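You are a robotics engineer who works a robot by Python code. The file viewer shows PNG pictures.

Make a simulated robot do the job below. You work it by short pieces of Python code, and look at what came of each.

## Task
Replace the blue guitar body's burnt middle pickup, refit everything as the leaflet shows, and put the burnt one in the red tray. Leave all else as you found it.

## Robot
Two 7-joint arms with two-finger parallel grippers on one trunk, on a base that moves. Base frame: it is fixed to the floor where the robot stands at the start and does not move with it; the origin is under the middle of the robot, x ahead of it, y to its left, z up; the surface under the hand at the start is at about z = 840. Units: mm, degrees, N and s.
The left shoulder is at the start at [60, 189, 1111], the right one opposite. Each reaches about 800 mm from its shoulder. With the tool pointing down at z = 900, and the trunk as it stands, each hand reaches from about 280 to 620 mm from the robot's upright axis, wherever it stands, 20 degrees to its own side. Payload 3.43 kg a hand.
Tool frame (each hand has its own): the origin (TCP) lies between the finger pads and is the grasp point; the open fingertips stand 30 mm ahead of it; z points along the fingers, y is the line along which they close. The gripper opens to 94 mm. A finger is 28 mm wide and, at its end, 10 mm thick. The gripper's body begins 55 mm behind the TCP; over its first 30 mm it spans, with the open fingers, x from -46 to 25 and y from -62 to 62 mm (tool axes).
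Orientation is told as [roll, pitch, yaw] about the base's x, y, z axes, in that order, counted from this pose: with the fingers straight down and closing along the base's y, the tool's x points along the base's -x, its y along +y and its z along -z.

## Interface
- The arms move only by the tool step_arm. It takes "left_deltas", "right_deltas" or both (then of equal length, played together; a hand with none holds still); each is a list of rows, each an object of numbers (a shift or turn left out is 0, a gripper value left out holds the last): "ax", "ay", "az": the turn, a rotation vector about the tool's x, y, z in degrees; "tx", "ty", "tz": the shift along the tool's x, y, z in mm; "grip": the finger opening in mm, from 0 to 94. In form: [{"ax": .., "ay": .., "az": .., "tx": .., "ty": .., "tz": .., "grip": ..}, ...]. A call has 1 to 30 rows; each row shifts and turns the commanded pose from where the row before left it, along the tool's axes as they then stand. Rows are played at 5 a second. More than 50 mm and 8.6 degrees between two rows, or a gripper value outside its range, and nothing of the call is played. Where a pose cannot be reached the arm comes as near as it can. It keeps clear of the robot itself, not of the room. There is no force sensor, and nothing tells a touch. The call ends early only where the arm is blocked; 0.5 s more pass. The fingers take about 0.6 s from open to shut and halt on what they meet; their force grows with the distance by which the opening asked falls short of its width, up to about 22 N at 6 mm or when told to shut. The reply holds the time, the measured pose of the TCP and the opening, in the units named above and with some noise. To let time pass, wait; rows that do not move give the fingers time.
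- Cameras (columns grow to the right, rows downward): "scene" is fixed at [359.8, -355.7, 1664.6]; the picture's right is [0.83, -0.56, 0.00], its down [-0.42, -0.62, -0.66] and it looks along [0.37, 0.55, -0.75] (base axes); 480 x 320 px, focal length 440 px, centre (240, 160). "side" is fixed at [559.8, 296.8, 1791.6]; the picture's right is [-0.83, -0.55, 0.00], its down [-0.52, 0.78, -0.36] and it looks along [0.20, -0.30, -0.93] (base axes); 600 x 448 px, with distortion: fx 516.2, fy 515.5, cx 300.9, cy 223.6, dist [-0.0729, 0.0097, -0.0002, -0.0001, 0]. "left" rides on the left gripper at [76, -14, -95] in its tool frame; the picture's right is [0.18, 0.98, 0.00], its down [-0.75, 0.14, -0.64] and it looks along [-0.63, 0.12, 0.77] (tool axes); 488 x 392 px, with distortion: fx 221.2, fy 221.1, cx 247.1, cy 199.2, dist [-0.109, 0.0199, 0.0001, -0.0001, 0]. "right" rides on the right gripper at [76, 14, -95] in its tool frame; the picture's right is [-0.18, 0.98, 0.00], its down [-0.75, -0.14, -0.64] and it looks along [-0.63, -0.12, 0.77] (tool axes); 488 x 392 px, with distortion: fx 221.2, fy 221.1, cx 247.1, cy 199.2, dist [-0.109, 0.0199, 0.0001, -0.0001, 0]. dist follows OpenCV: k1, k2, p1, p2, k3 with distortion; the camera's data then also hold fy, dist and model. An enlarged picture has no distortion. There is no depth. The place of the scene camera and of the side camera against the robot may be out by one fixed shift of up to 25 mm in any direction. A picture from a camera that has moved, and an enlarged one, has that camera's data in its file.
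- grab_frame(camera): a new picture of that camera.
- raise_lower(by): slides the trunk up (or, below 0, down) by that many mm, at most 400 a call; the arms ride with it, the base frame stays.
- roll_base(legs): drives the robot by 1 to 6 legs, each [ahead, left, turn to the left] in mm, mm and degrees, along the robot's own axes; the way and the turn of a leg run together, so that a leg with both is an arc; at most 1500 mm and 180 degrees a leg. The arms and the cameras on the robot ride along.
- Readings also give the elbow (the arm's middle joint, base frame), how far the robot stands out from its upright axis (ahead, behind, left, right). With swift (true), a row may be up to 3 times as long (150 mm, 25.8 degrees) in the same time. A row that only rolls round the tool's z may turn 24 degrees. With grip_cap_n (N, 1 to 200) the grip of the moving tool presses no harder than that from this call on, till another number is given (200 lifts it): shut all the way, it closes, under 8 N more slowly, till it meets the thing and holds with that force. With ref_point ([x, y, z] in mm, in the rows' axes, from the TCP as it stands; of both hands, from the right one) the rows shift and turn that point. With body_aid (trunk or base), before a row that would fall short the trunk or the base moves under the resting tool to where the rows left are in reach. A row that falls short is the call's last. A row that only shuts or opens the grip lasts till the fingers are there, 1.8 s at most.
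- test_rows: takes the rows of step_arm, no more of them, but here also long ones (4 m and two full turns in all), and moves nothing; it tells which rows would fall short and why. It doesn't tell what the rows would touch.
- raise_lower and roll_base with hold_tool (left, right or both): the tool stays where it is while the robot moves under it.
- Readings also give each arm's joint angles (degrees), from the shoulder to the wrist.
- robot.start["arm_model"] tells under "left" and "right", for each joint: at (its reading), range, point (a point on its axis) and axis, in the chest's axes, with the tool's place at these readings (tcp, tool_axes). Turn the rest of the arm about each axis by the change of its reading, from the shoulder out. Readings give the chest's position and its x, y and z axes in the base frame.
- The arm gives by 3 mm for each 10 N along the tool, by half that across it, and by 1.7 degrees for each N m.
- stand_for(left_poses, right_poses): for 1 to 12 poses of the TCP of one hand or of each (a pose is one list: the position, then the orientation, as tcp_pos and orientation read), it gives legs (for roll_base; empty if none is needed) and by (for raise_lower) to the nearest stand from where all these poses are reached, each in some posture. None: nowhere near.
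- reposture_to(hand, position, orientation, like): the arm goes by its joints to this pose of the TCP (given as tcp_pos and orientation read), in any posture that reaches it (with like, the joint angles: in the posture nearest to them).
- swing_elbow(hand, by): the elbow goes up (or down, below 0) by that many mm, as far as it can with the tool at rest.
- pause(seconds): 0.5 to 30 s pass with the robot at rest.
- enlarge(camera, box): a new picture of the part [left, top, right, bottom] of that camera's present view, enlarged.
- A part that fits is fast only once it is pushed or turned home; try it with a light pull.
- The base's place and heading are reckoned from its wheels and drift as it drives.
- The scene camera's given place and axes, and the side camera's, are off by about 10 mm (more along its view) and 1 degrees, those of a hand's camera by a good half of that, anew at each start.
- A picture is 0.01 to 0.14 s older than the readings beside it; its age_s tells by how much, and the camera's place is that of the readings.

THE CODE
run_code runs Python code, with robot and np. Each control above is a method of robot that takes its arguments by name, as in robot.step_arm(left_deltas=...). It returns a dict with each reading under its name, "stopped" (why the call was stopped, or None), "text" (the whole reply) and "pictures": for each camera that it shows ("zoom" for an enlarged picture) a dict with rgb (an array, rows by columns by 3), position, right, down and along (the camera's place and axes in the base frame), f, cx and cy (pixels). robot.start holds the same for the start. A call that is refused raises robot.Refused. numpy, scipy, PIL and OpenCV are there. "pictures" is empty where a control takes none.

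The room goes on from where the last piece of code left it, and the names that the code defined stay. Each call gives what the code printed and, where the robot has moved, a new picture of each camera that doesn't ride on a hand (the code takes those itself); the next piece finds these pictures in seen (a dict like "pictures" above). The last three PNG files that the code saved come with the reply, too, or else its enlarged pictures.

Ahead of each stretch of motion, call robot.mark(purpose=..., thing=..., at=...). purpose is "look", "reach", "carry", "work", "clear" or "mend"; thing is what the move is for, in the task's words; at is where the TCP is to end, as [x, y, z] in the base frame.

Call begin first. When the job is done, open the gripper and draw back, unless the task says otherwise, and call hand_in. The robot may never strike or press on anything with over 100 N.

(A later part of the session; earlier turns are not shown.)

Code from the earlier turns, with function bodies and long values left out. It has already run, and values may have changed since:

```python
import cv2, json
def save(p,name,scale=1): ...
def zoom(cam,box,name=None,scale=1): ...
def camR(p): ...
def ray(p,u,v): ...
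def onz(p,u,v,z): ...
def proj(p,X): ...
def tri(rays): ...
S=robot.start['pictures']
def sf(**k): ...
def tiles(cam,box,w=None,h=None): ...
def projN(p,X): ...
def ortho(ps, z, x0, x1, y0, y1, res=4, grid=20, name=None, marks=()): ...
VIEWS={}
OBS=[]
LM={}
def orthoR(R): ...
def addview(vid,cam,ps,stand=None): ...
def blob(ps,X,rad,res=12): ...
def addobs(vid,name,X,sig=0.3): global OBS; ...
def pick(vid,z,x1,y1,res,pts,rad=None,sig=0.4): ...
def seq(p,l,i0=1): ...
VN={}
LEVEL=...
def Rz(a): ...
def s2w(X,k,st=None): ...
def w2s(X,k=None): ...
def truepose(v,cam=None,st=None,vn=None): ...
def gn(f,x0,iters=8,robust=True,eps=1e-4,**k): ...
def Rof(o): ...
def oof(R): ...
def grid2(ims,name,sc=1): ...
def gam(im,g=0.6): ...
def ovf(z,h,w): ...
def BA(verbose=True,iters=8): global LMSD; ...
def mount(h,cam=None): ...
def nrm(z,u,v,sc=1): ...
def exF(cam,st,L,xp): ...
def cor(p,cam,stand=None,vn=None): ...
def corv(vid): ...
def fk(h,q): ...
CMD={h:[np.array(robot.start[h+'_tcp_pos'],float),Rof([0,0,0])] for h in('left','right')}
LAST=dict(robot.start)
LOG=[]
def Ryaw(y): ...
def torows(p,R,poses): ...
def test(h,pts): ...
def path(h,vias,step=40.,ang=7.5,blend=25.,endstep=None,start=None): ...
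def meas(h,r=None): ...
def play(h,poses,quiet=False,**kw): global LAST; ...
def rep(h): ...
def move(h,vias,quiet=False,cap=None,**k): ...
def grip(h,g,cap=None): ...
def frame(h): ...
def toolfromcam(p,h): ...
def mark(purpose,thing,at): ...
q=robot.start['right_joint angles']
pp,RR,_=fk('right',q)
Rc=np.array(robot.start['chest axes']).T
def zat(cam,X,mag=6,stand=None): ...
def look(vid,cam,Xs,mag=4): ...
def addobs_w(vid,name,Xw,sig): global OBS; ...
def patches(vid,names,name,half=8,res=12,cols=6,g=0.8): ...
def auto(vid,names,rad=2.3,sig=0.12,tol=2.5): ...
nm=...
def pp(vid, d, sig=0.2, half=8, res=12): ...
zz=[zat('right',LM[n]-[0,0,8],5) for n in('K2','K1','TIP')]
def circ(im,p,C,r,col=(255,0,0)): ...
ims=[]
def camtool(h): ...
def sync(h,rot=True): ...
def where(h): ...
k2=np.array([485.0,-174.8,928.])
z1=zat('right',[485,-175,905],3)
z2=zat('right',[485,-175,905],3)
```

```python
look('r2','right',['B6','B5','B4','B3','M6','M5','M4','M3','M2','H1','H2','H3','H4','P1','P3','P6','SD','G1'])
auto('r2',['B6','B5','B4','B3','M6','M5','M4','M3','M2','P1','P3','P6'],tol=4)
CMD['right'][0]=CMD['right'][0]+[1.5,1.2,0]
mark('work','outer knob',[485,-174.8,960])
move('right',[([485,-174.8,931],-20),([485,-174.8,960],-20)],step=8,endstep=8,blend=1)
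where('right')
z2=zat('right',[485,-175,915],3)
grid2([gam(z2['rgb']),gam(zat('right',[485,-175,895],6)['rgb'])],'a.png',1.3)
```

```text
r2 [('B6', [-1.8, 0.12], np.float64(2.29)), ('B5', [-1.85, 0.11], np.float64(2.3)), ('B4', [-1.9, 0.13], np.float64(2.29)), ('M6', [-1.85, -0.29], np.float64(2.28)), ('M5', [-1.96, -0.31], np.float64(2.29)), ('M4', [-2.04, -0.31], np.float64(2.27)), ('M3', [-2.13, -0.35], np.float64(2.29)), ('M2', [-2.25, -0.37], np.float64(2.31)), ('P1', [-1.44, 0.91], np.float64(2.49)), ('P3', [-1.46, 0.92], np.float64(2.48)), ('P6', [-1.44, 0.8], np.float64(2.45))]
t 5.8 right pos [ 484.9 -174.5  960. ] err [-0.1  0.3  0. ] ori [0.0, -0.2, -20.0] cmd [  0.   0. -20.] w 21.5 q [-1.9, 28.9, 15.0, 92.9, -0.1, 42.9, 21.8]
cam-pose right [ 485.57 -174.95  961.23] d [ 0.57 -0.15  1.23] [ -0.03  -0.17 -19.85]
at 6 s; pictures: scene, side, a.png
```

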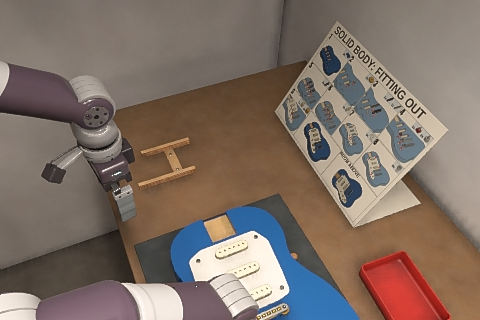

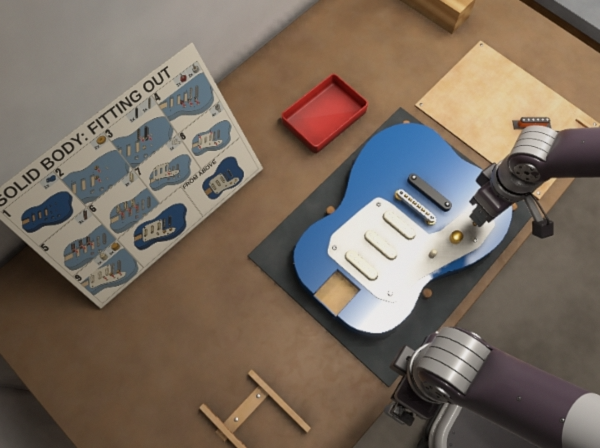

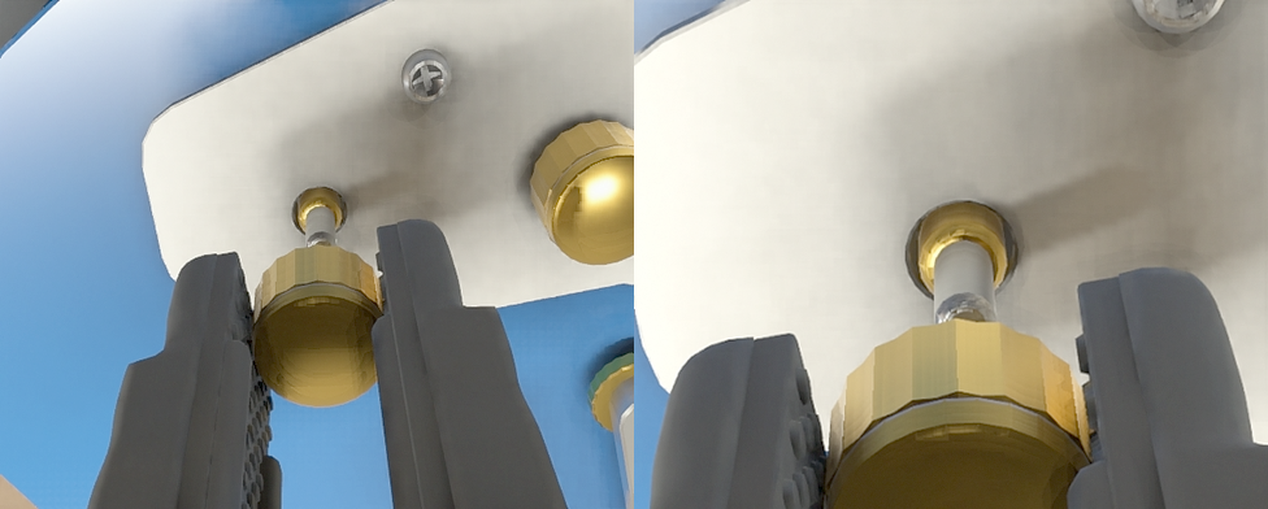

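```python
VSIG=np.array([.7,.7,.7,.15,.15,.15])
POL=[f'{p}{i}' for p in 'BMN' for i in (6,5,4,3,2,1)]
def visible(vid,X):
    # hidden by gripper body? crude test in the full picture
    return True
def fkw(h,r=None):
    r=r or LAST;pp_,RR,_=fk(h,r[h+'_joint angles']);Rc=orthoR(np.array(r['chest axes'])).T;return Rc@pp_+r['chest position'],Rc@RR
def vtool(vid):
    V=VIEWS[vid];pos,R=truepose(V,vn=VN.get(vid));pm,Rm=mount(V['cam']);Rt=R.T@Rm;return pos-Rt@pm,Rt
look('r3','right',POL+['H1','H2','H3','H4','P1','P3','P6','SD','G1'])
auto('r3',POL+['P1','P2','P3','P4','P5','P6'],tol=3);auto('r3',['H1','H2','H3','H4'],rad=2.9,sig=0.3)
auto('r2',['H1','H2','H3','H4'],rad=2.9,sig=0.3,tol=4)
BA()
patches('r2',['SD','G1','G2','TIP','NL1','G3'],'a.png');patches('r3',['SD','G1','G2','TIP','NL1','G3'],'b.png');
```

```text
code13:14: RuntimeWarning: invalid value encountered in divide
  m=((im-cout)@(cin-cout))/np.sum((cin-cout)**2)>0.5
r3 [('B6', [0.7, 0.59], np.float64(2.29)), ('B5', [0.73, 0.56], np.float64(2.3)), ('B4', [0.8, 0.56], np.float64(2.3)), ('B3', [0.81, 0.56], np.float64(2.29)), ('B2', [0.9, 0.54], np.float64(2.27)), ('B1', [0.87, 0.49], np.float64(2.29)), ('M6', [0.68, 0.61], np.float64(2.29)), ('M5', [0.71, 0.6], np.float64(2.29)), ('M4', [0.66, 0.57], np.float64(2.3)), ('M3', [0.68, 0.56], np.float64(2.29)), ('M2', [0.7, 0.56], np.float64(2.28)), ('M1', [0.75, 0.58], np.float64(2.3)), ('P1', [0.47, -0.85], np.float64(2.5)), ('P2', [0.45, -0.95], np.float64(2.47)), ('P3', [0.41, -0.99], np.float64(2.44)), ('P4', [0.37, -1.02], np.float64(2.46)), ('P5', [0.31, -1.06], np.float64(2.45)), ('P6', [0.29, -1.12], np.float64(2.46))]
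r3 [('H1', [0.21, -0.31], np.float64(2.86)), ('H2', [0.19, -0.53], np.float64(2.85)), ('H3', [0.15, -0.73], np.float64(2.83)), ('H4', [0.11, -1.0], np.float64(2.82))]
r2 [('H1', [-1.16, 0.78], np.float64(2.82)), ('H2', [-1.21, 0.69], np.float64(2.81)), ('H3', [-1.24, 0.64], np.float64(2.78))]
side0 46 rms 0.38 [] 
scene0 26 rms 0.20 [] 
r0 19 rms 0.29 [] [ 0.22  0.13 -0.3   0.03  0.03 -0.02]
l0 14 rms 0.30 [] [-0.13  0.02  0.05 -0.02 -0.05 -0.02]
r1 22 rms 0.19 [] [ 0.35 -0.35 -0.1   0.01 -0.06  0.  ]
r2 14 rms 0.15 [] [ 0.01  0.69  0.14 -0.06  0.08 -0.  ]
r3 22 rms 0.15 [] [-0.48 -0.55  0.23  0.02  0.03  0.01]
side [-5.04 -3.74 -5.25  0.07 -0.1  -0.17] +- [2.48 1.97 2.73 0.12 0.13 0.12]
scene [  7.18 -13.26 -24.18   0.44   1.    -0.86] +- [3.65 3.37 2.2  0.2  0.22 0.15]
left [ 2.05  3.38  4.17 -0.63 -0.21 -0.28] +- [0.51 0.7  1.4  0.21 0.17 0.13]
right [-3.88  1.35  1.29 -0.28  0.2  -0.1 ] +- [0.36 0.57 1.42 0.13 0.12 0.11]
{0: array([0., 0., 0.])} {'fg': array([13.89, 47.93,  0.16])}
extra [-0.09 -0.46 -0.07  0.5   0.09  0.88 -0.12 -0.83  0.16  0.03  0.14  0.06 -0.14 -0.48 -0.02  0.49 -0.16  0.91  0.32]
at 6 s; pictures: a.png, b.png
```

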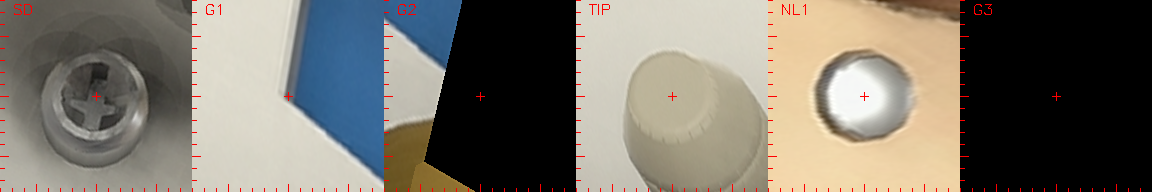

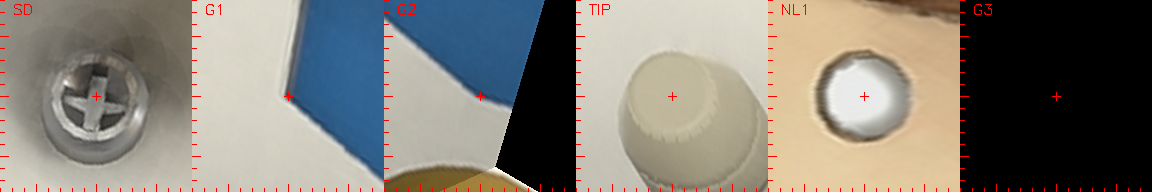

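```python
pp('r2',dict(SD=(96,94),G1=(93,97),TIP=(96,94)));pp('r3',dict(SD=(96,96),G1=(94,96),TIP=(95,94)))
BA(False)
for v,l in(('r0',robot.start),('r1',LOG[0]),('r2',LOG[2]),('r3',LOG[3])):
    p,R=vtool(v);pf,Rf=fkw('right',l);pc,Rc=toolfromcam(VIEWS[v]['ps'][0],'right')
    print(v,'vis',p,oof(R),'| fk-vis',pf-p,oof(Rf)-oof(R),'| read-vis',np.array(l['right_tcp_pos'])-p,l['right_orientation']-oof(R),'| cam-vis',pc-p,oof(Rc)-oof(R))
for n in ['M1','SD','G1','TIP','K1','K2','NP1','H1','NL1']: print(n,LM[n],LMSD.get(n))
def cview(z,vid):
    V=VIEWS[vid];return cor(z,V['cam'],V['stand'],VN.get(vid))
z=zat('right',[485,-175,900],6);c=cview(z,'r3');im=gam(z['rgb'],.8).copy()
K=LM['K2'];circ(im,c,[K[0],K[1],LM['G1'][2]],6);circ(im,c,[K[0],K[1],908],3)
zs=zat('side',LM['K2']-[0,0,10],6);im2=zs['rgb'].copy();c=cor(zs,'side');circ(im2,c,[K[0],K[1],LM['G1'][2]],6);circ(im2,c,[K[0],K[1],908],3)
save(im,'a.png',2);save(im2,'b.png',1.5)
```

```text
r0 vis [ 367.64 -190.76 1016.05] [0.04 0.06 0.04] | fk-vis [-1.5   1.53  0.58] [-0.04 -0.06 -0.04] | read-vis [ 0.26  0.26 -0.45] [-0.04  0.14  0.06] | cam-vis [ 0.1  -0.31 -0.31] [-0.02 -0.03 -0.03]
r1 vis [ 481.08 -175.52  955.87] [  0.17   0.19 -19.84] | fk-vis [-1.47  0.84  0.61] [ 0.03  0.03 -0.06] | read-vis [-0.08  0.32 -0.97] [-0.07 -0.09  0.04] | cam-vis [ 0.15 -0.4   0.16] [ 0.05 -0.02  0.04]
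r2 vis [ 485.98 -173.88  927.91] [ -0.1   -0.2  -19.83] | fk-vis [-0.86  0.66  0.97] [ 0.04 -0.12 -0.04] | read-vis [1.32 0.58 0.59] [-0.   -0.   -0.07] | cam-vis [-0.68  0.23 -0.41] [-0.05  0.08 -0.05]
r3 vis [ 485.08 -175.17  960.66] [ -0.    -0.15 -19.84] | fk-vis [-1.46  0.5   1.02] [ 0.03 -0.12  0.01] | read-vis [-0.18  0.67 -0.66] [ 0.   -0.05 -0.16] | cam-vis [0.49 0.22 0.57] [-0.03 -0.01 -0.01]
M1 [638.18 -40.49 902.66] [1.32 0.59 1.53]
SD [ 470.66 -143.6   896.69] [0.95 0.52 1.55]
G1 [ 548.24 -106.39  892.86] [1.11 0.51 1.54]
TIP [524.02 -71.7  917.34] [1.06 0.48 1.49]
K1 [ 503.6  -124.17  912.88] [1.05 0.6  1.56]
K2 [ 484.75 -174.61  912.88] [1.02 0.66 1.56]
NP1 [654.92  44.63 890.49] [1.45 0.76 1.65]
H1 [ 418.53 -350.35  859.88] [0.96 0.96 1.55]
NL1 [ 401.38 -332.32  846.41] [0.95 0.99 1.66]
at 6 s; pictures: a.png, b.png
```

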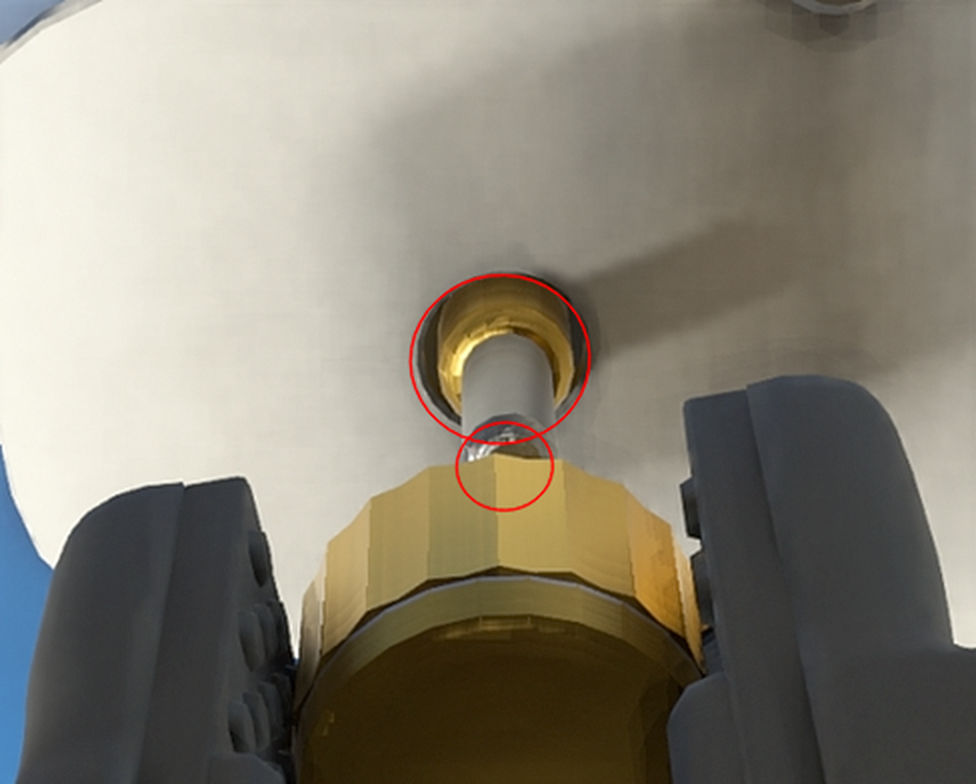

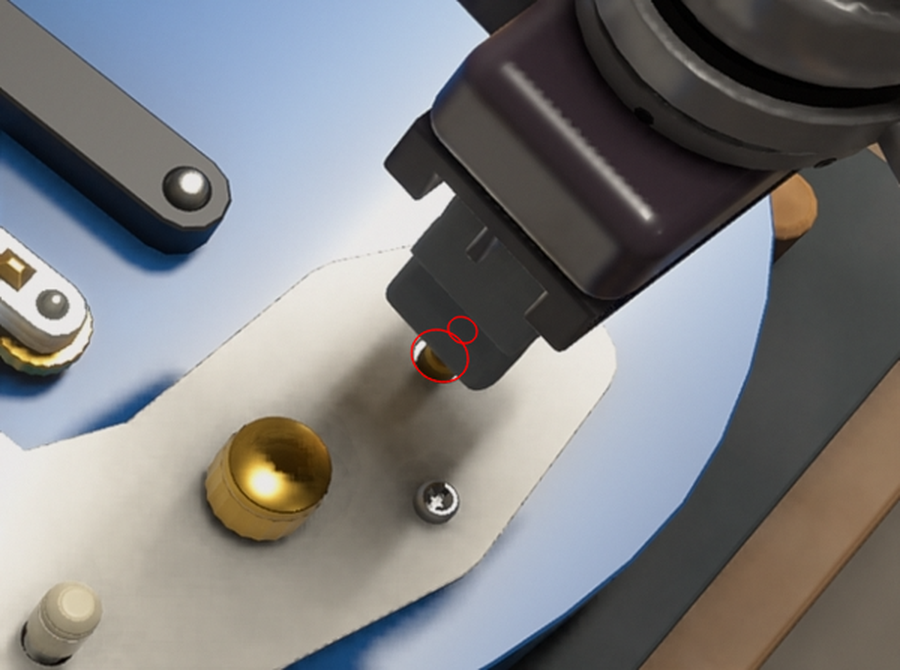

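```python
def tcam(z,h):
    pm,Rm=mount(h);q=dict(z);q['position']=pm;q['right'],q['down'],q['along']=Rm;return q
def ztool(h,X,mag=5):
    f=tcam(frame(h),h);u,v=proj(f,X);W,H=488,392;w,hh=W/mag,H/mag
    u0=np.clip(u-w/2,0,W-w);v0=np.clip(v-hh/2,0,H-hh)
    return tcam(zoom(h,[int(u0),int(v0),int(u0+w),int(v0+hh)]),h)
z=ztool('right',[0,0,22]);im=gam(z['rgb'],.8).copy()
p,R=vtool('r2');kt=R.T@(np.array([484.8,-174.5,896.3])-p);print(kt)
circ(im,z,kt,11.3);circ(im,z,kt-[0,0,16.6],10.7);save(im,'a.png',2)
SP=dict(K2=np.array([490,-380.]),K1=np.array([525,-386.]),TIP=np.array([557,-392.]))
mark('carry','outer knob',[*SP['K2'],878.3])
move('right',[([485,-215,962],-18),([488,-370,930],-10),([*SP['K2'],890],-10)],blend=40)
where('right');print(fkw('right')[0])
f=frame('right');save(f,'b.png',2)
```

```text
[ 1.01 -0.93 31.61]
t 8.3 right pos [ 491.1 -378.7  890.2] err [1.1 1.3 0.2] ori [-0.2, 0.0, -10.2] cmd [  0.   0. -10.] w 21.5 q [23.7, 44.1, 15.1, 79.4, -0.3, 41.3, -13.3]
cam-pose right [ 490.55 -379.2   889.75] d [ 0.55  0.8  -0.25] [ -0.15  -0.01 -10.28]
[ 490.7  -379.43  891.37]
at 8 s; pictures: scene, side, a.png, b.png
```

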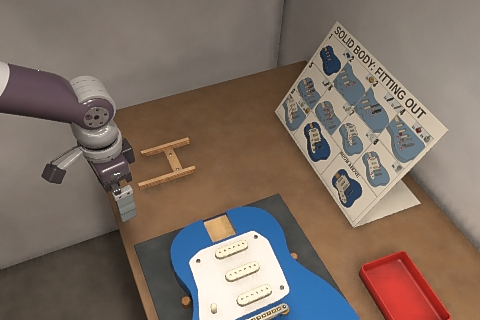

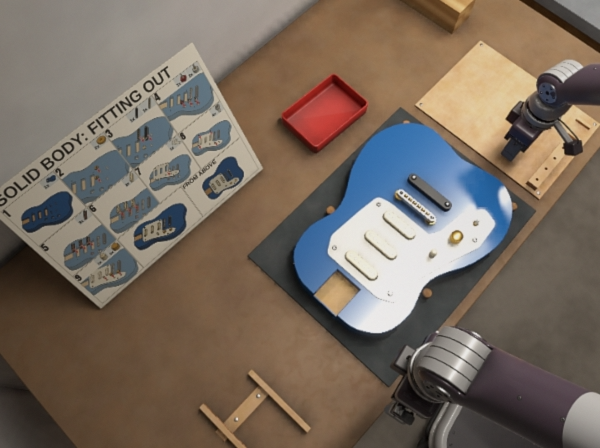

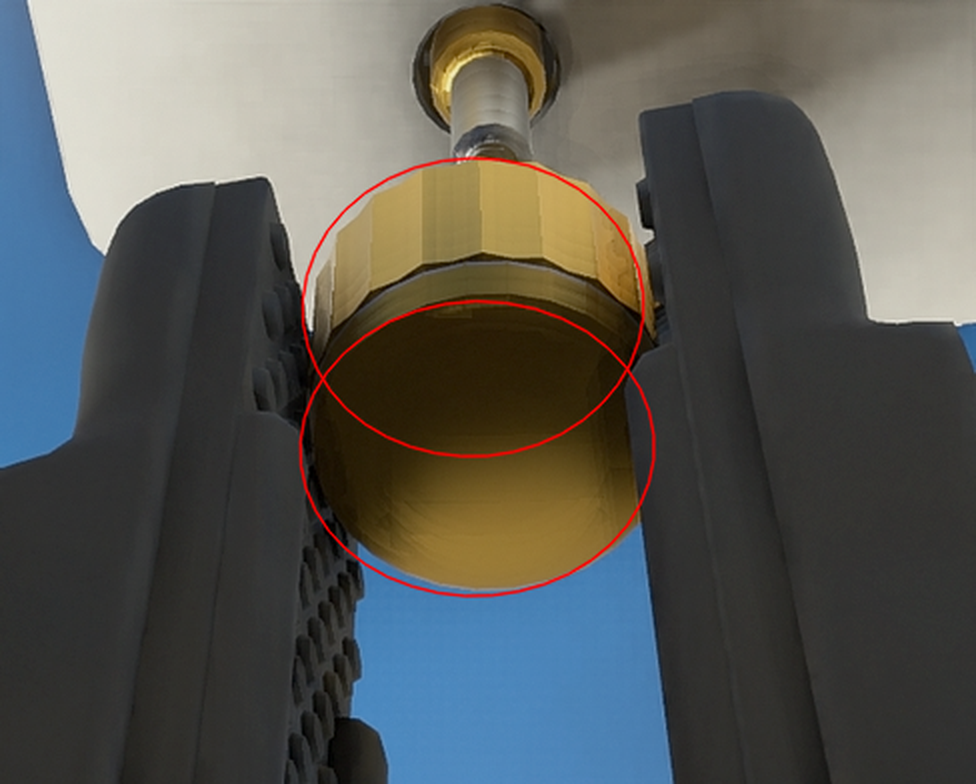

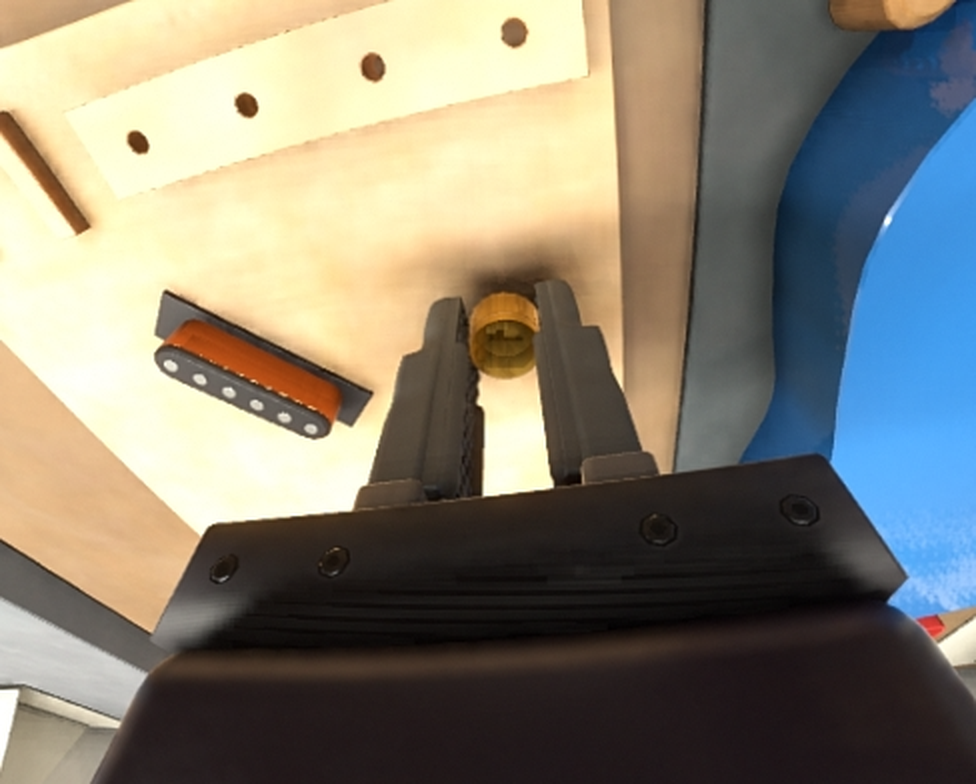

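```python
HP=['H1','H2','H3','H4'];PP=[f'P{i}' for i in range(1,7)]
look('r4','right',HP+PP+['PB1','PB2','PB3'])
auto('r4',HP,rad=2.9,sig=0.15);auto('r4',PP,rad=2.4)
BA(False);p,R=vtool('r4');print('vis',p,oof(R),VN['r4'],'board z',LM['NL1'])
patches('r4',HP+['PB1','PB2','PB3']+PP[:5],'a.png')
move('right',[([*SP['K2'],877.9],-10)],step=8,endstep=3)
mark('clear','outer knob',[*SP['K2'],930])
grip('right',36)
k1=LM['K1']
mark('reach','inner knob',[k1[0],k1[1],928])
move('right',[([*SP['K2'],950],-8),([500,-170,975],20),([k1[0],k1[1],955],25)],blend=40)
where('right')
f=frame('right');save(f,'b.png',2)
```

```text
r4 [('H1', [-1.59, -0.25], np.float64(2.9)), ('H2', [-1.58, -0.17], np.float64(2.88)), ('H3', [-1.6, -0.03], np.float64(2.88)), ('H4', [-1.57, 0.05], np.float64(2.86))]
r4 [('P1', [-1.79, -0.22], np.float64(2.37)), ('P2', [-1.82, -0.17], np.float64(2.36)), ('P3', [-1.82, -0.12], np.float64(2.35)), ('P4', [-1.84, -0.05], np.float64(2.32)), ('P5', [-1.84, 0.0], np.float64(2.31)), ('P6', [-1.83, 0.04], np.float64(2.29))]
vis [ 491.45 -379.07  889.85] [ -0.17   0.04 -10.24] [ 0.44  0.76  0.43  0.04  0.   -0.05] board z [ 400.89 -332.36  846.15]
t 9.3 right pos [ 490.7 -379.4  878.1] err [0.7 0.6 0.2] ori [-0.3, 0.1, -10.4] cmd [  0.   0. -10.] w 21.5 q [23.8, 45.3, 15.7, 79.1, -0.3, 39.8, -13.3]
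t 9.9 right pos [ 492.  -378.9  877.6] err [ 2.   1.1 -0.3] ori [-0.2, 0.2, -9.7] cmd [  0.   0. -10.] w 36.5 q [23.8, 45.3, 15.7, 79.0, -0.3, 40.0, -13.8]
t 13.0 right pos [ 504.7 -123.1  953.5] err [ 1.12  1.27 -1.5 ] ori [0.0, 0.0, 24.8] cmd [ 0.  0. 25.] w 36.5 q [-8.3, 33.3, 15.2, 85.7, 0.1, 45.7, -16.6]
cam-pose right [ 505.21 -124.15  953.2 ] d [ 1.63  0.22 -1.8 ] [-0.    0.   24.91]
at 13 s; pictures: scene, side, a.png, b.png
```

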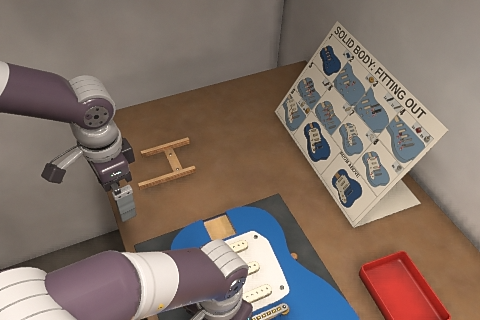

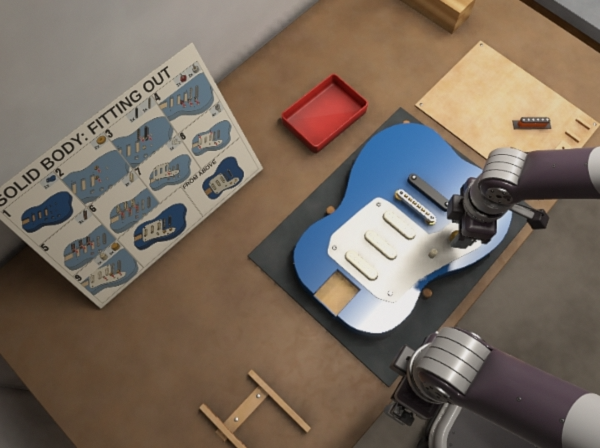

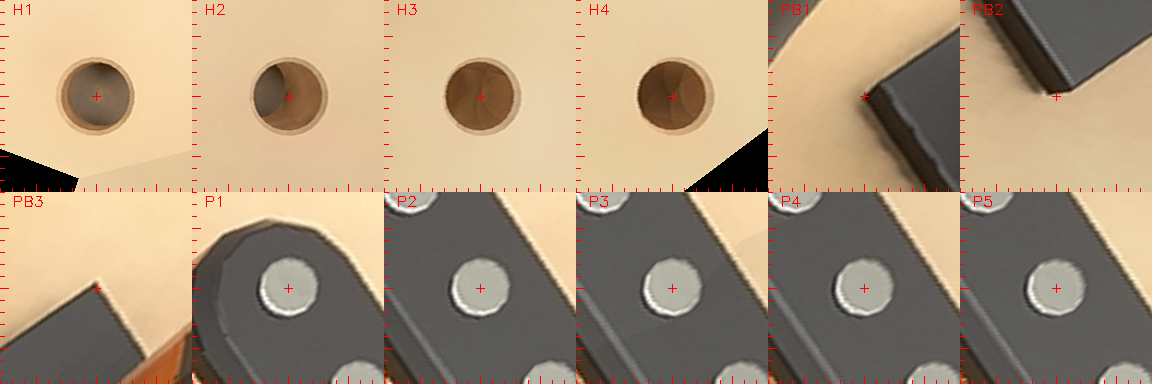

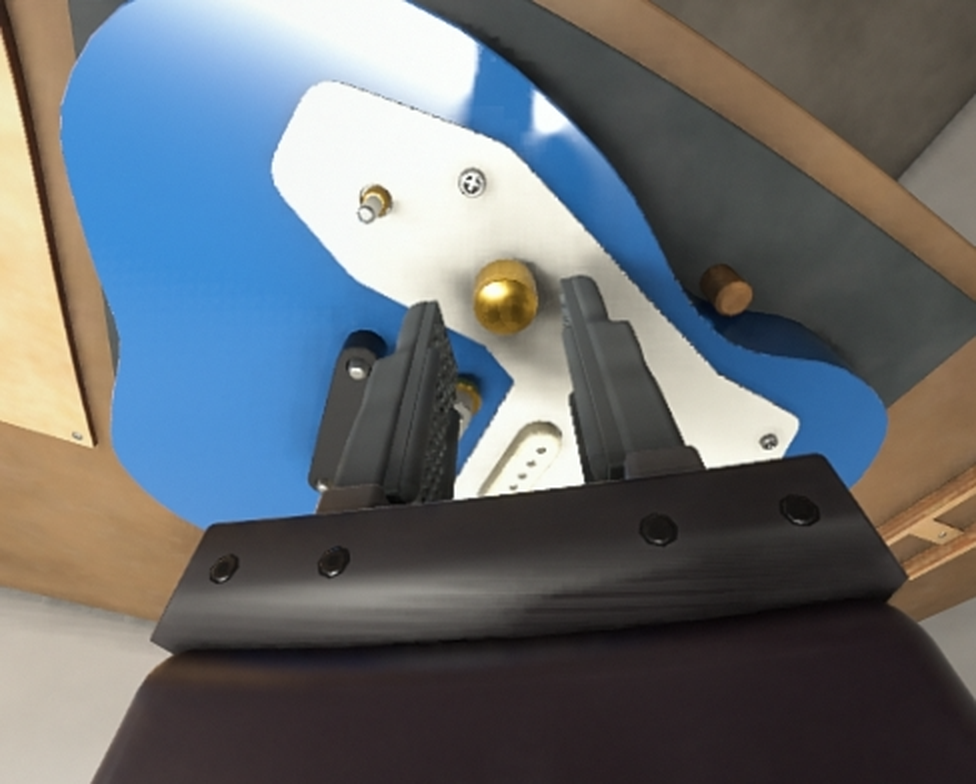

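```python
LM['Q2']=np.array([*LM['K2'][:2],LM['G1'][2]]);LM['Q1']=np.array([*LM['K1'][:2],LM['G1'][2]])
look('r5','right',['B6','B5','B4','B3','SD','SC','G1','G3','Q2','K1','PEG',[700,-385,846]])
auto('r5',['B6','B5','B4','B3'],tol=3)
patches('r5',['SD','SC','G1','G3','Q2','PEG'],'a.png');patches('r3',['SD','Q2'],'b.png')
def predcam(h,p,R):
    pm,Rm=mount(h);f=dict(S[h]);f['position']=np.array(p)+R@pm;f['right'],f['down'],f['along']=Rm@R.T;return f
for pos in([525,-386,890],[525,-386,950],[524,-72,960]):
  for yaw in(0,10,20,30):
    c=predcam('right',pos,Ryaw(yaw));print(pos,yaw,[proj(c,X).round() for X in([786,-642,910],[786,-642,1030],[886,-660,910],[886,-660,1030])])
```

```text
r5 [('B6', [0.17, -0.6], np.float64(2.28)), ('B5', [0.12, -0.6], np.float64(2.29)), ('B4', [0.1, -0.59], np.float64(2.3)), ('B3', [0.05, -0.58], np.float64(2.29))]
[525, -386, 890] 0 [array([114., 359.]), array([ 66., 487.]), array([138., 374.]), array([110., 470.])]
[525, -386, 890] 10 [array([ 69., 349.]), array([-24., 511.]), array([ 92., 365.]), array([ 43., 478.])]
[525, -386, 890] 20 [array([ 19., 335.]), array([-224.,  605.]), array([ 42., 354.]), array([-63., 507.])]
[525, -386, 890] 30 [array([-46., 318.]), array([-1076.,  1053.]), array([-19., 341.]), array([-344.,  636.])]
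[525, -386, 950] 0 [array([127., 320.]), array([ 96., 410.]), array([147., 339.]), array([126., 415.])]
[525, -386, 950] 10 [array([ 89., 308.]), array([ 41., 404.]), array([106., 330.]), array([ 74., 410.])]
[525, -386, 950] 20 [array([ 47., 292.]), array([-32., 402.]), array([ 63., 317.]), array([ 11., 406.])]
[525, -386, 950] 30 [array([  2., 270.]), array([-175.,  421.]), array([ 15., 299.]), array([-87., 412.])]
[524, -72, 960] 0 [array([ -0., 316.]), array([-84., 406.]), array([ 33., 333.]), array([-16., 403.])]
[524, -72, 960] 10 [array([-75., 295.]), array([-353.,  461.]), array([-30., 316.]), array([-149.,  419.])]
[524, -72, 960] 20 [array([-247.,  273.]), array([-2037.,   835.]), array([-135.,  297.]), array([-646.,  537.])]
[524, -72, 960] 30 [array([-1120.,   217.]), array([-31437.,   4546.]), array([-487.,  282.]), array([-5090.,  1412.])]
at 13 s; pictures: a.png, b.png
```

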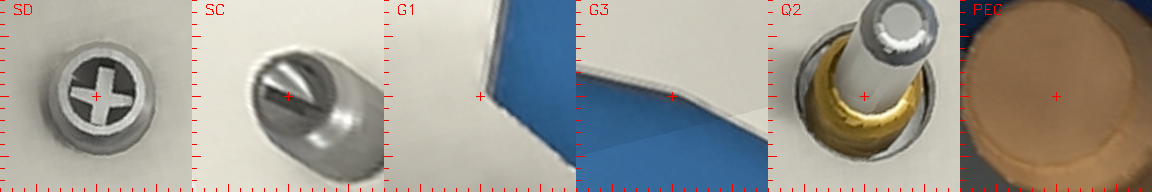

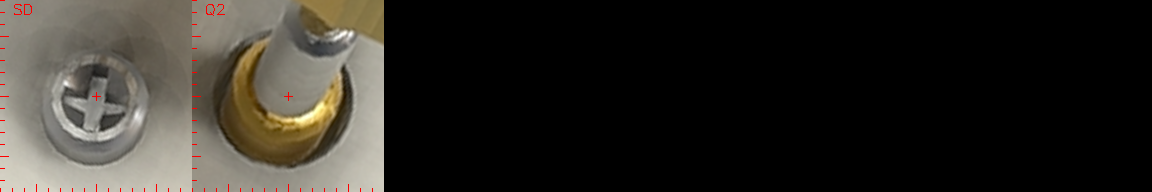

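```python
pp('r5',dict(SD=(100,93),G1=(103,96),Q2=(96,95)));pp('r5',dict(SC=(99,92),G3=(98,92)),sig=.4);pp('r3',dict(Q2=(94,98)))
LEVEL[2].append('Q2')
BA();p,R=vtool('r5');print('vis',p,oof(R),'cmd',CMD['right'][0],'fk',fkw('right')[0],LM['Q2'],LM['K2'],LM['K1'])
CMD['right'][0]=p.copy()
k1=LM['K1'].copy();zg=LM['G1'][2]+35.3
move('right',[([k1[0],k1[1],945],25,34),([k1[0],k1[1],zg],25,34)],step=15,endstep=5,blend=6)
print(fkw('right')[0])
grip('right',0);print(fkw('right')[0])
mark('work','inner knob',[k1[0],k1[1],960])
move('right',[([k1[0],k1[1],958],25)],step=9,endstep=9)
z=ztool('right',[0,0,26],4);im=gam(z['rgb'],.8).copy();circ(im,z,[0,0,31.6],11.3);circ(im,z,[0,0,15],10.7);save(im,'a.png',1.5)
```

```text
side0 46 rms 0.39 [] 
scene0 26 rms 0.22 [] 
r0 19 rms 0.31 [] [ 0.23 -0.08 -0.43  0.02  0.02  0.03]
l0 14 rms 0.30 [] [-0.19  0.21  0.2  -0.05 -0.07  0.01]
r1 22 rms 0.22 [] [ 0.19 -0.48 -0.14  0.01 -0.07  0.04]
r2 17 rms 0.23 [] [-0.25  0.49  0.1  -0.07  0.08  0.04]
r3 26 rms 0.19 [] [-0.68 -0.74  0.2   0.01  0.02  0.05]
r4 10 rms 0.19 [] [ 0.37  0.76  0.45  0.04 -0.   -0.05]
r5 9 rms 0.28 [] [ 0.28 -0.05 -0.22 -0.01  0.01 -0.07]
side [-6.16 -4.63 -5.14  0.06 -0.05 -0.06] +- [2.16 1.85 2.38 0.11 0.12 0.1 ]
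scene [  7.53 -13.24 -24.38   0.42   1.04  -0.75] +- [3.54 3.28 1.86 0.2  0.22 0.14]
left [ 2.1   3.46  4.73 -0.6  -0.24 -0.24] +- [0.5  0.69 1.23 0.2  0.17 0.13]
right [-3.62  1.41  1.82 -0.25  0.11 -0.06] +- [0.32 0.56 1.23 0.12 0.1  0.1 ]
{0: array([0., 0., 0.])} {'fg': array([13.84, 47.78,  0.06])}
extra [-0.1  -0.28  0.01  0.63 -0.03  0.72 -0.08 -0.96  0.08  0.11  0.13  0.15 -0.11 -0.65  0.09  0.37 -0.23  0.68  0.12]
vis [ 504.98 -123.9   953.34] [-0.04  0.   24.97] cmd [ 503.58 -124.37  955.  ] fk [ 503.77 -123.76  953.67] [ 484.77 -174.62  892.26] [ 484.88 -174.88  912.27] [ 503.85 -124.46  912.27]
t 14.8 right pos [ 504.2 -122.8  929.5] err [0.35 1.66 1.99] ori [0.1, 0.1, 24.8] cmd [ 0.  0. 25.] w 33.6 q [-8.3, 35.2, 16.8, 85.6, 0.1, 42.3, -16.6]
[ 502.69 -124.05  929.21]
t 15.4 right pos [ 503.8 -122.9  929.5] err [-0.05  1.56  1.99] ori [0.1, 0.1, 24.8] cmd [ 0.  0. 25.] w 21.3 q [-8.3, 35.1, 16.8, 85.7, 0.1, 42.3, -16.6]
[ 502.26 -124.    929.67]
t 16.7 right pos [ 503.7 -124.7  959.8] err [-0.15 -0.24  1.8 ] ori [0.1, 0.1, 24.8] cmd [ 0.  0. 25.] w 21.3 q [-8.2, 32.3, 15.1, 85.9, 0.1, 46.5, -16.7]
at 17 s; pictures: scene, side, a.png
```

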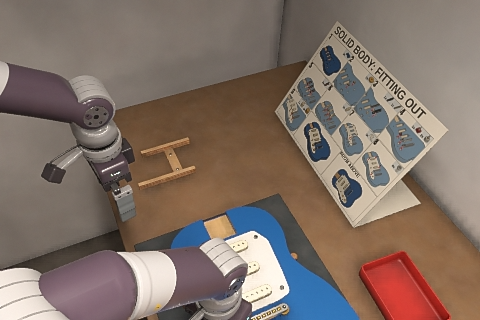

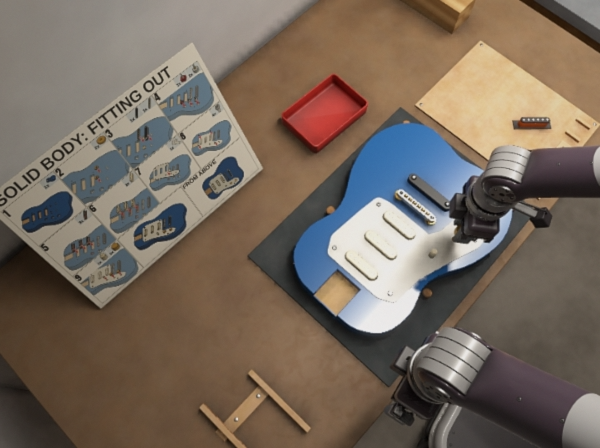

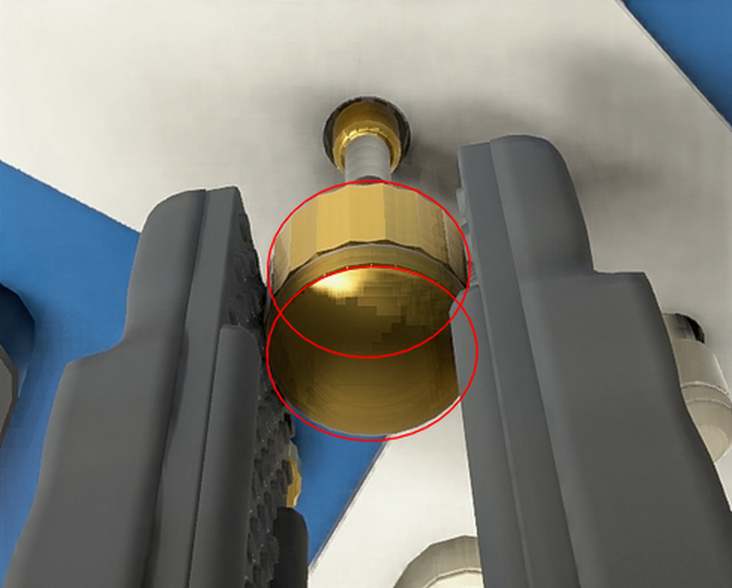

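```python
look('r6','right',['B6','B5','B4','B3','SD','SC','G1','G3','Q2','Q1'])
auto('r6',['B6','B5','B4','B3'],tol=3)
patches('r6',['SD','SC','G1','G3','Q2','Q1'],'a.png')
CMD['right'][0]=CMD['right'][0]+[0,0,1.5]
mark('carry','inner knob',[*SP['K1'],878.2])
move('right',[([510,-200,968],23),([*SP['K1'],955],18)],blend=40)
f=frame('right');save(f,'b.png',2)
zt=zoom('right',[0,250,130,392]);save(gam(zt['rgb'],.8),'c.png',2)
```

```text
r6 [('B6', [-0.72, 0.6], np.float64(2.27)), ('B5', [-0.73, 0.58], np.float64(2.29)), ('B4', [-0.73, 0.58], np.float64(2.3)), ('B3', [-0.76, 0.57], np.float64(2.3))]
t 19.4 right pos [ 523.6 -385.3  956.6] err [-1.4  0.7  1.6] ori [0.2, 0.0, 18.3] cmd [ 0.  0. 18.] w 21.3 q [23.1, 44.0, 10.4, 70.4, 0.3, 55.2, -41.5]
at 19 s; pictures: scene, side, a.png, b.png, c.png
```

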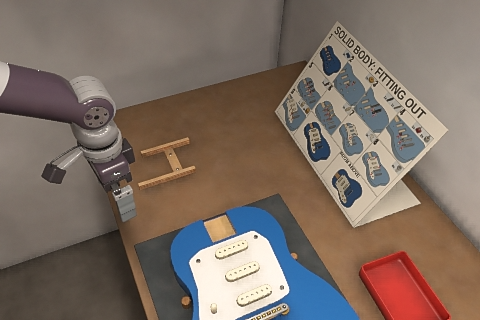

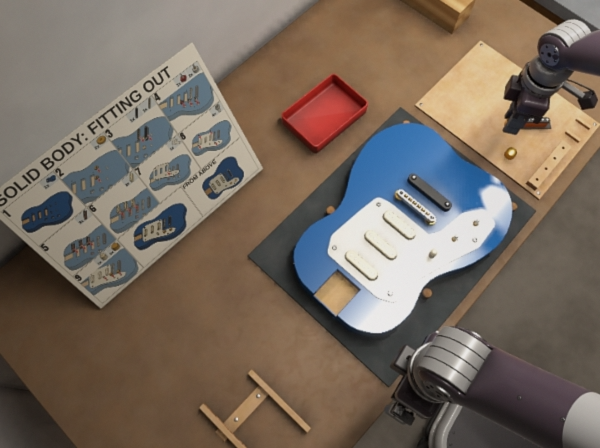

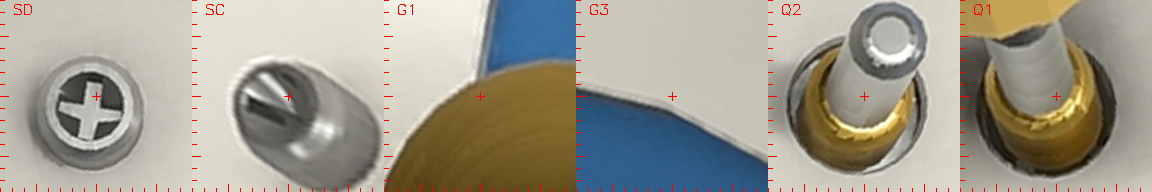

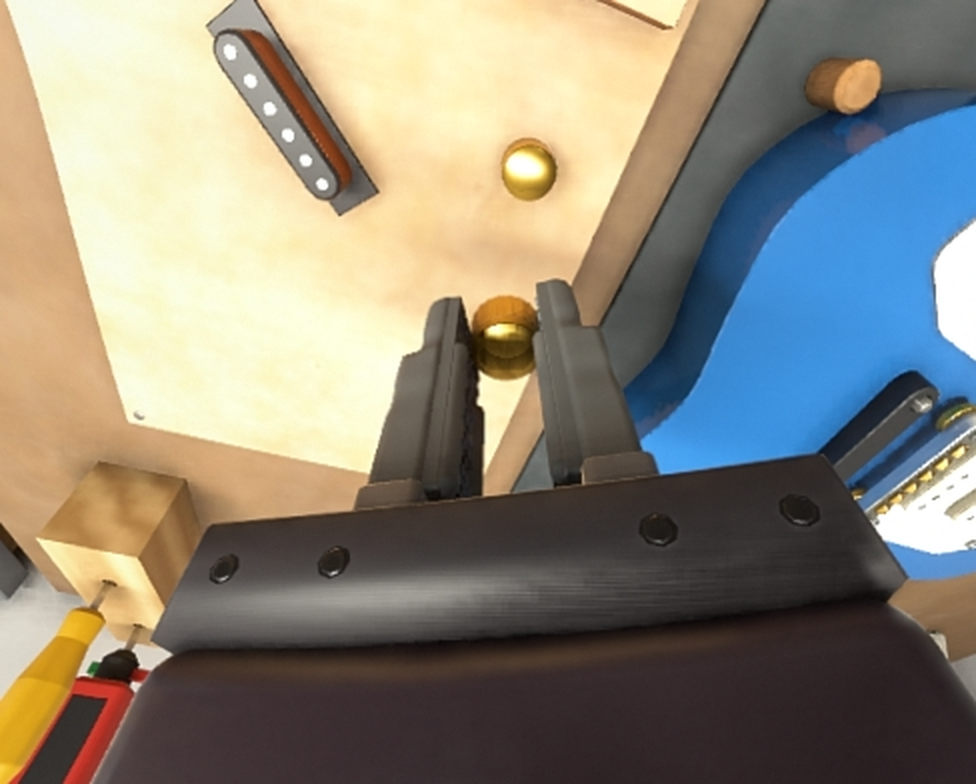

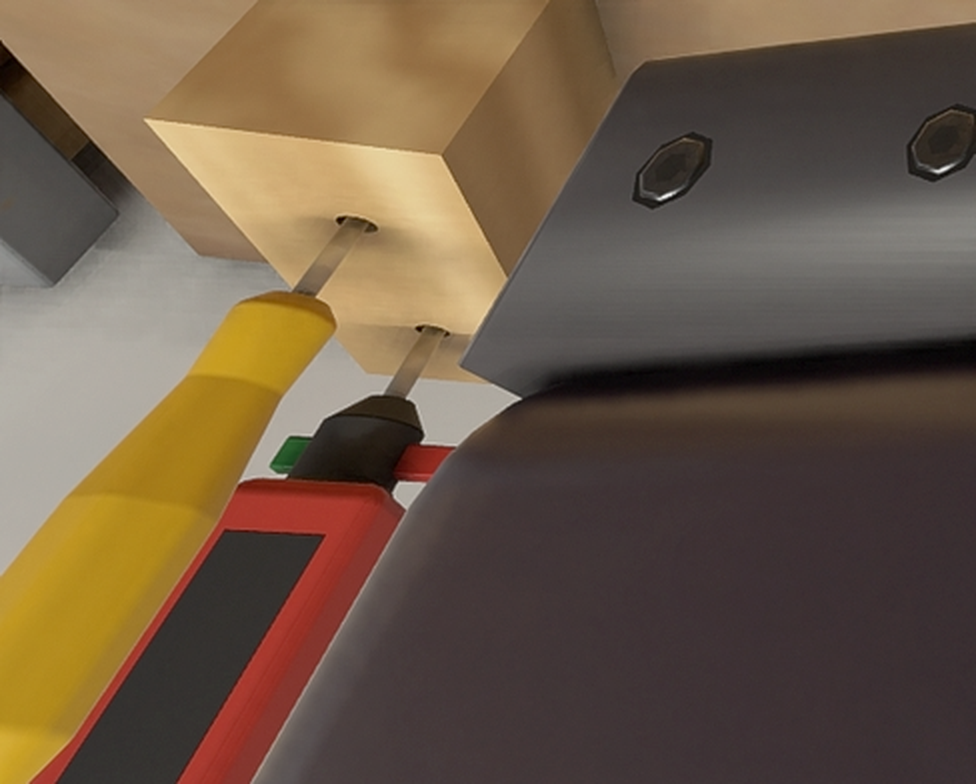

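```python
pp('r6',dict(SD=(89,104),Q2=(89,105),Q1=(87,107)));pp('r6',dict(SC=(84,102),G3=(88,104)),sig=.4)
LEVEL[2].append('Q1')
look('r7','right',PP+[[786,-642,910],[660,-620,846],[490,-380,862],[740,-603,910]])
auto('r7',PP,rad=2.4,tol=4)
BA(False)
for v in('r6','r7'): p,R=vtool(v);print(v,p,oof(R))
c=cview(zt,'r7')
print('hole1',onz(c,356/2,224/2,910),'hole2',onz(c,433/2,331/2,910),'corners',onz(c,146/2,120/2,910),onz(c,442/2,155/2,910),onz(c,368/2,374/2,910))
def onvert(c,u,v,XY):
    o,d=ray(c,u,v);t=((np.array(XY)-o[:2])@d[:2])/(d[:2]@d[:2]);X=o+t*d;return X,np.cross(d[:2]/np.linalg.norm(d[:2]),X[:2]-XY)
h1=onz(c,356/2,224/2,910)[:2];h2=onz(c,433/2,331/2,910)[:2]
for u,v in((240,303),(335,322),(187,377),(283,394),(75,495),(220,515),(0,578),(75,738)): print('yellow',onvert(c,u/2,v/2,h1))
for u,v in((272,465),(240,482),(390,490),(405,512)): print('red',onvert(c,u/2,v/2,h2))
z=zoom('right',[20,300,100,365]);save(gam(z['rgb'],.8),'a.png',2)
z=zoom('right',[0,327,80,392]);save(gam(z['rgb'],.8),'b.png',1.5)
move('right',[([*SP['K1'],878.0],18)],step=25,endstep=3)
mark('clear','inner knob',[*SP['K1'],930])
grip('right',36)
tp=LM['TIP'].copy()
mark('reach','switch tip',[tp[0],tp[1],932])
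move('right',[([*SP['K1'],950],16),([518,-150,975],-5,30),([tp[0],tp[1],958],-10,26)],blend=40)
f=frame('right');save(f,'c.png',2)
```

```text
r7 [('P1', [0.19, -0.83], np.float64(2.18)), ('P2', [0.18, -0.84], np.float64(2.17)), ('P3', [0.17, -0.87], np.float64(2.17)), ('P4', [0.2, -0.89], np.float64(2.17)), ('P5', [0.19, -0.92], np.float64(2.17)), ('P6', [0.18, -0.95], np.float64(2.17))]
r6 [ 502.65 -124.75  960.14] [ 0.02  0.01 24.91]
r7 [ 523.42 -385.49  956.76] [ 0.31 -0.07 18.22]
hole1 [ 785.26 -645.14  910.  ] hole2 [ 868.59 -657.15  910.  ] corners [ 729.29 -671.23  910.  ] [ 738.94 -602.57  910.  ] [ 915.01 -698.83  910.  ]
yellow (array([ 778.17, -654.3 ,  935.59]), array(-11.58))
yellow (array([ 791.21, -636.56,  934.84]), array(10.45))
yellow (array([ 778.66, -653.7 ,  953.68]), array(-10.81))
yellow (array([ 790.99, -636.89,  953.17]), array(10.05))
yellow (array([ 776.38, -656.45,  979.94]), array(-14.37))
yellow (array([ 793.14, -633.55,  979.54]), array(14.02))
yellow (array([ 775.36, -657.65,  995.85]), array(-15.95))
yellow (array([ 793.78, -632.53, 1020.07]), array(15.22))
red (array([ 858.15, -672.77,  953.11]), array(-18.79))
red (array([ 855.35, -676.57,  958.34]), array(-23.5))
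red (array([ 875.57, -645.02,  954.65]), array(14.))
red (array([ 878.86, -638.68,  959.59]), array(21.13))
t 20.9 right pos [ 525.5 -385.9  877.2] err [ 0.5  0.1 -0.8] ori [0.3, 0.1, 18.3] cmd [ 0.  0. 18.] w 21.3 q [23.1, 51.3, 13.8, 68.3, 0.3, 46.6, -41.5]
t 21.4 right pos [ 523.6 -384.4  878.7] err [-1.4  1.6  0.7] ori [0.3, 0.1, 18.3] cmd [ 0.  0. 18.] w 36.6 q [23.1, 51.2, 13.9, 68.5, 0.3, 46.5, -41.5]
t 24.7 right pos [524.5 -74.5 958.2] err [ 0.07 -2.57  0.2 ] ori [-0.2, 0.1, -9.9] cmd [  0.   0. -10.] w 26.6 q [-14.0, 37.8, 14.3, 76.5, -0.1, 51.2, 24.1]
at 25 s; pictures: scene, side, a.png, b.png, c.png
```

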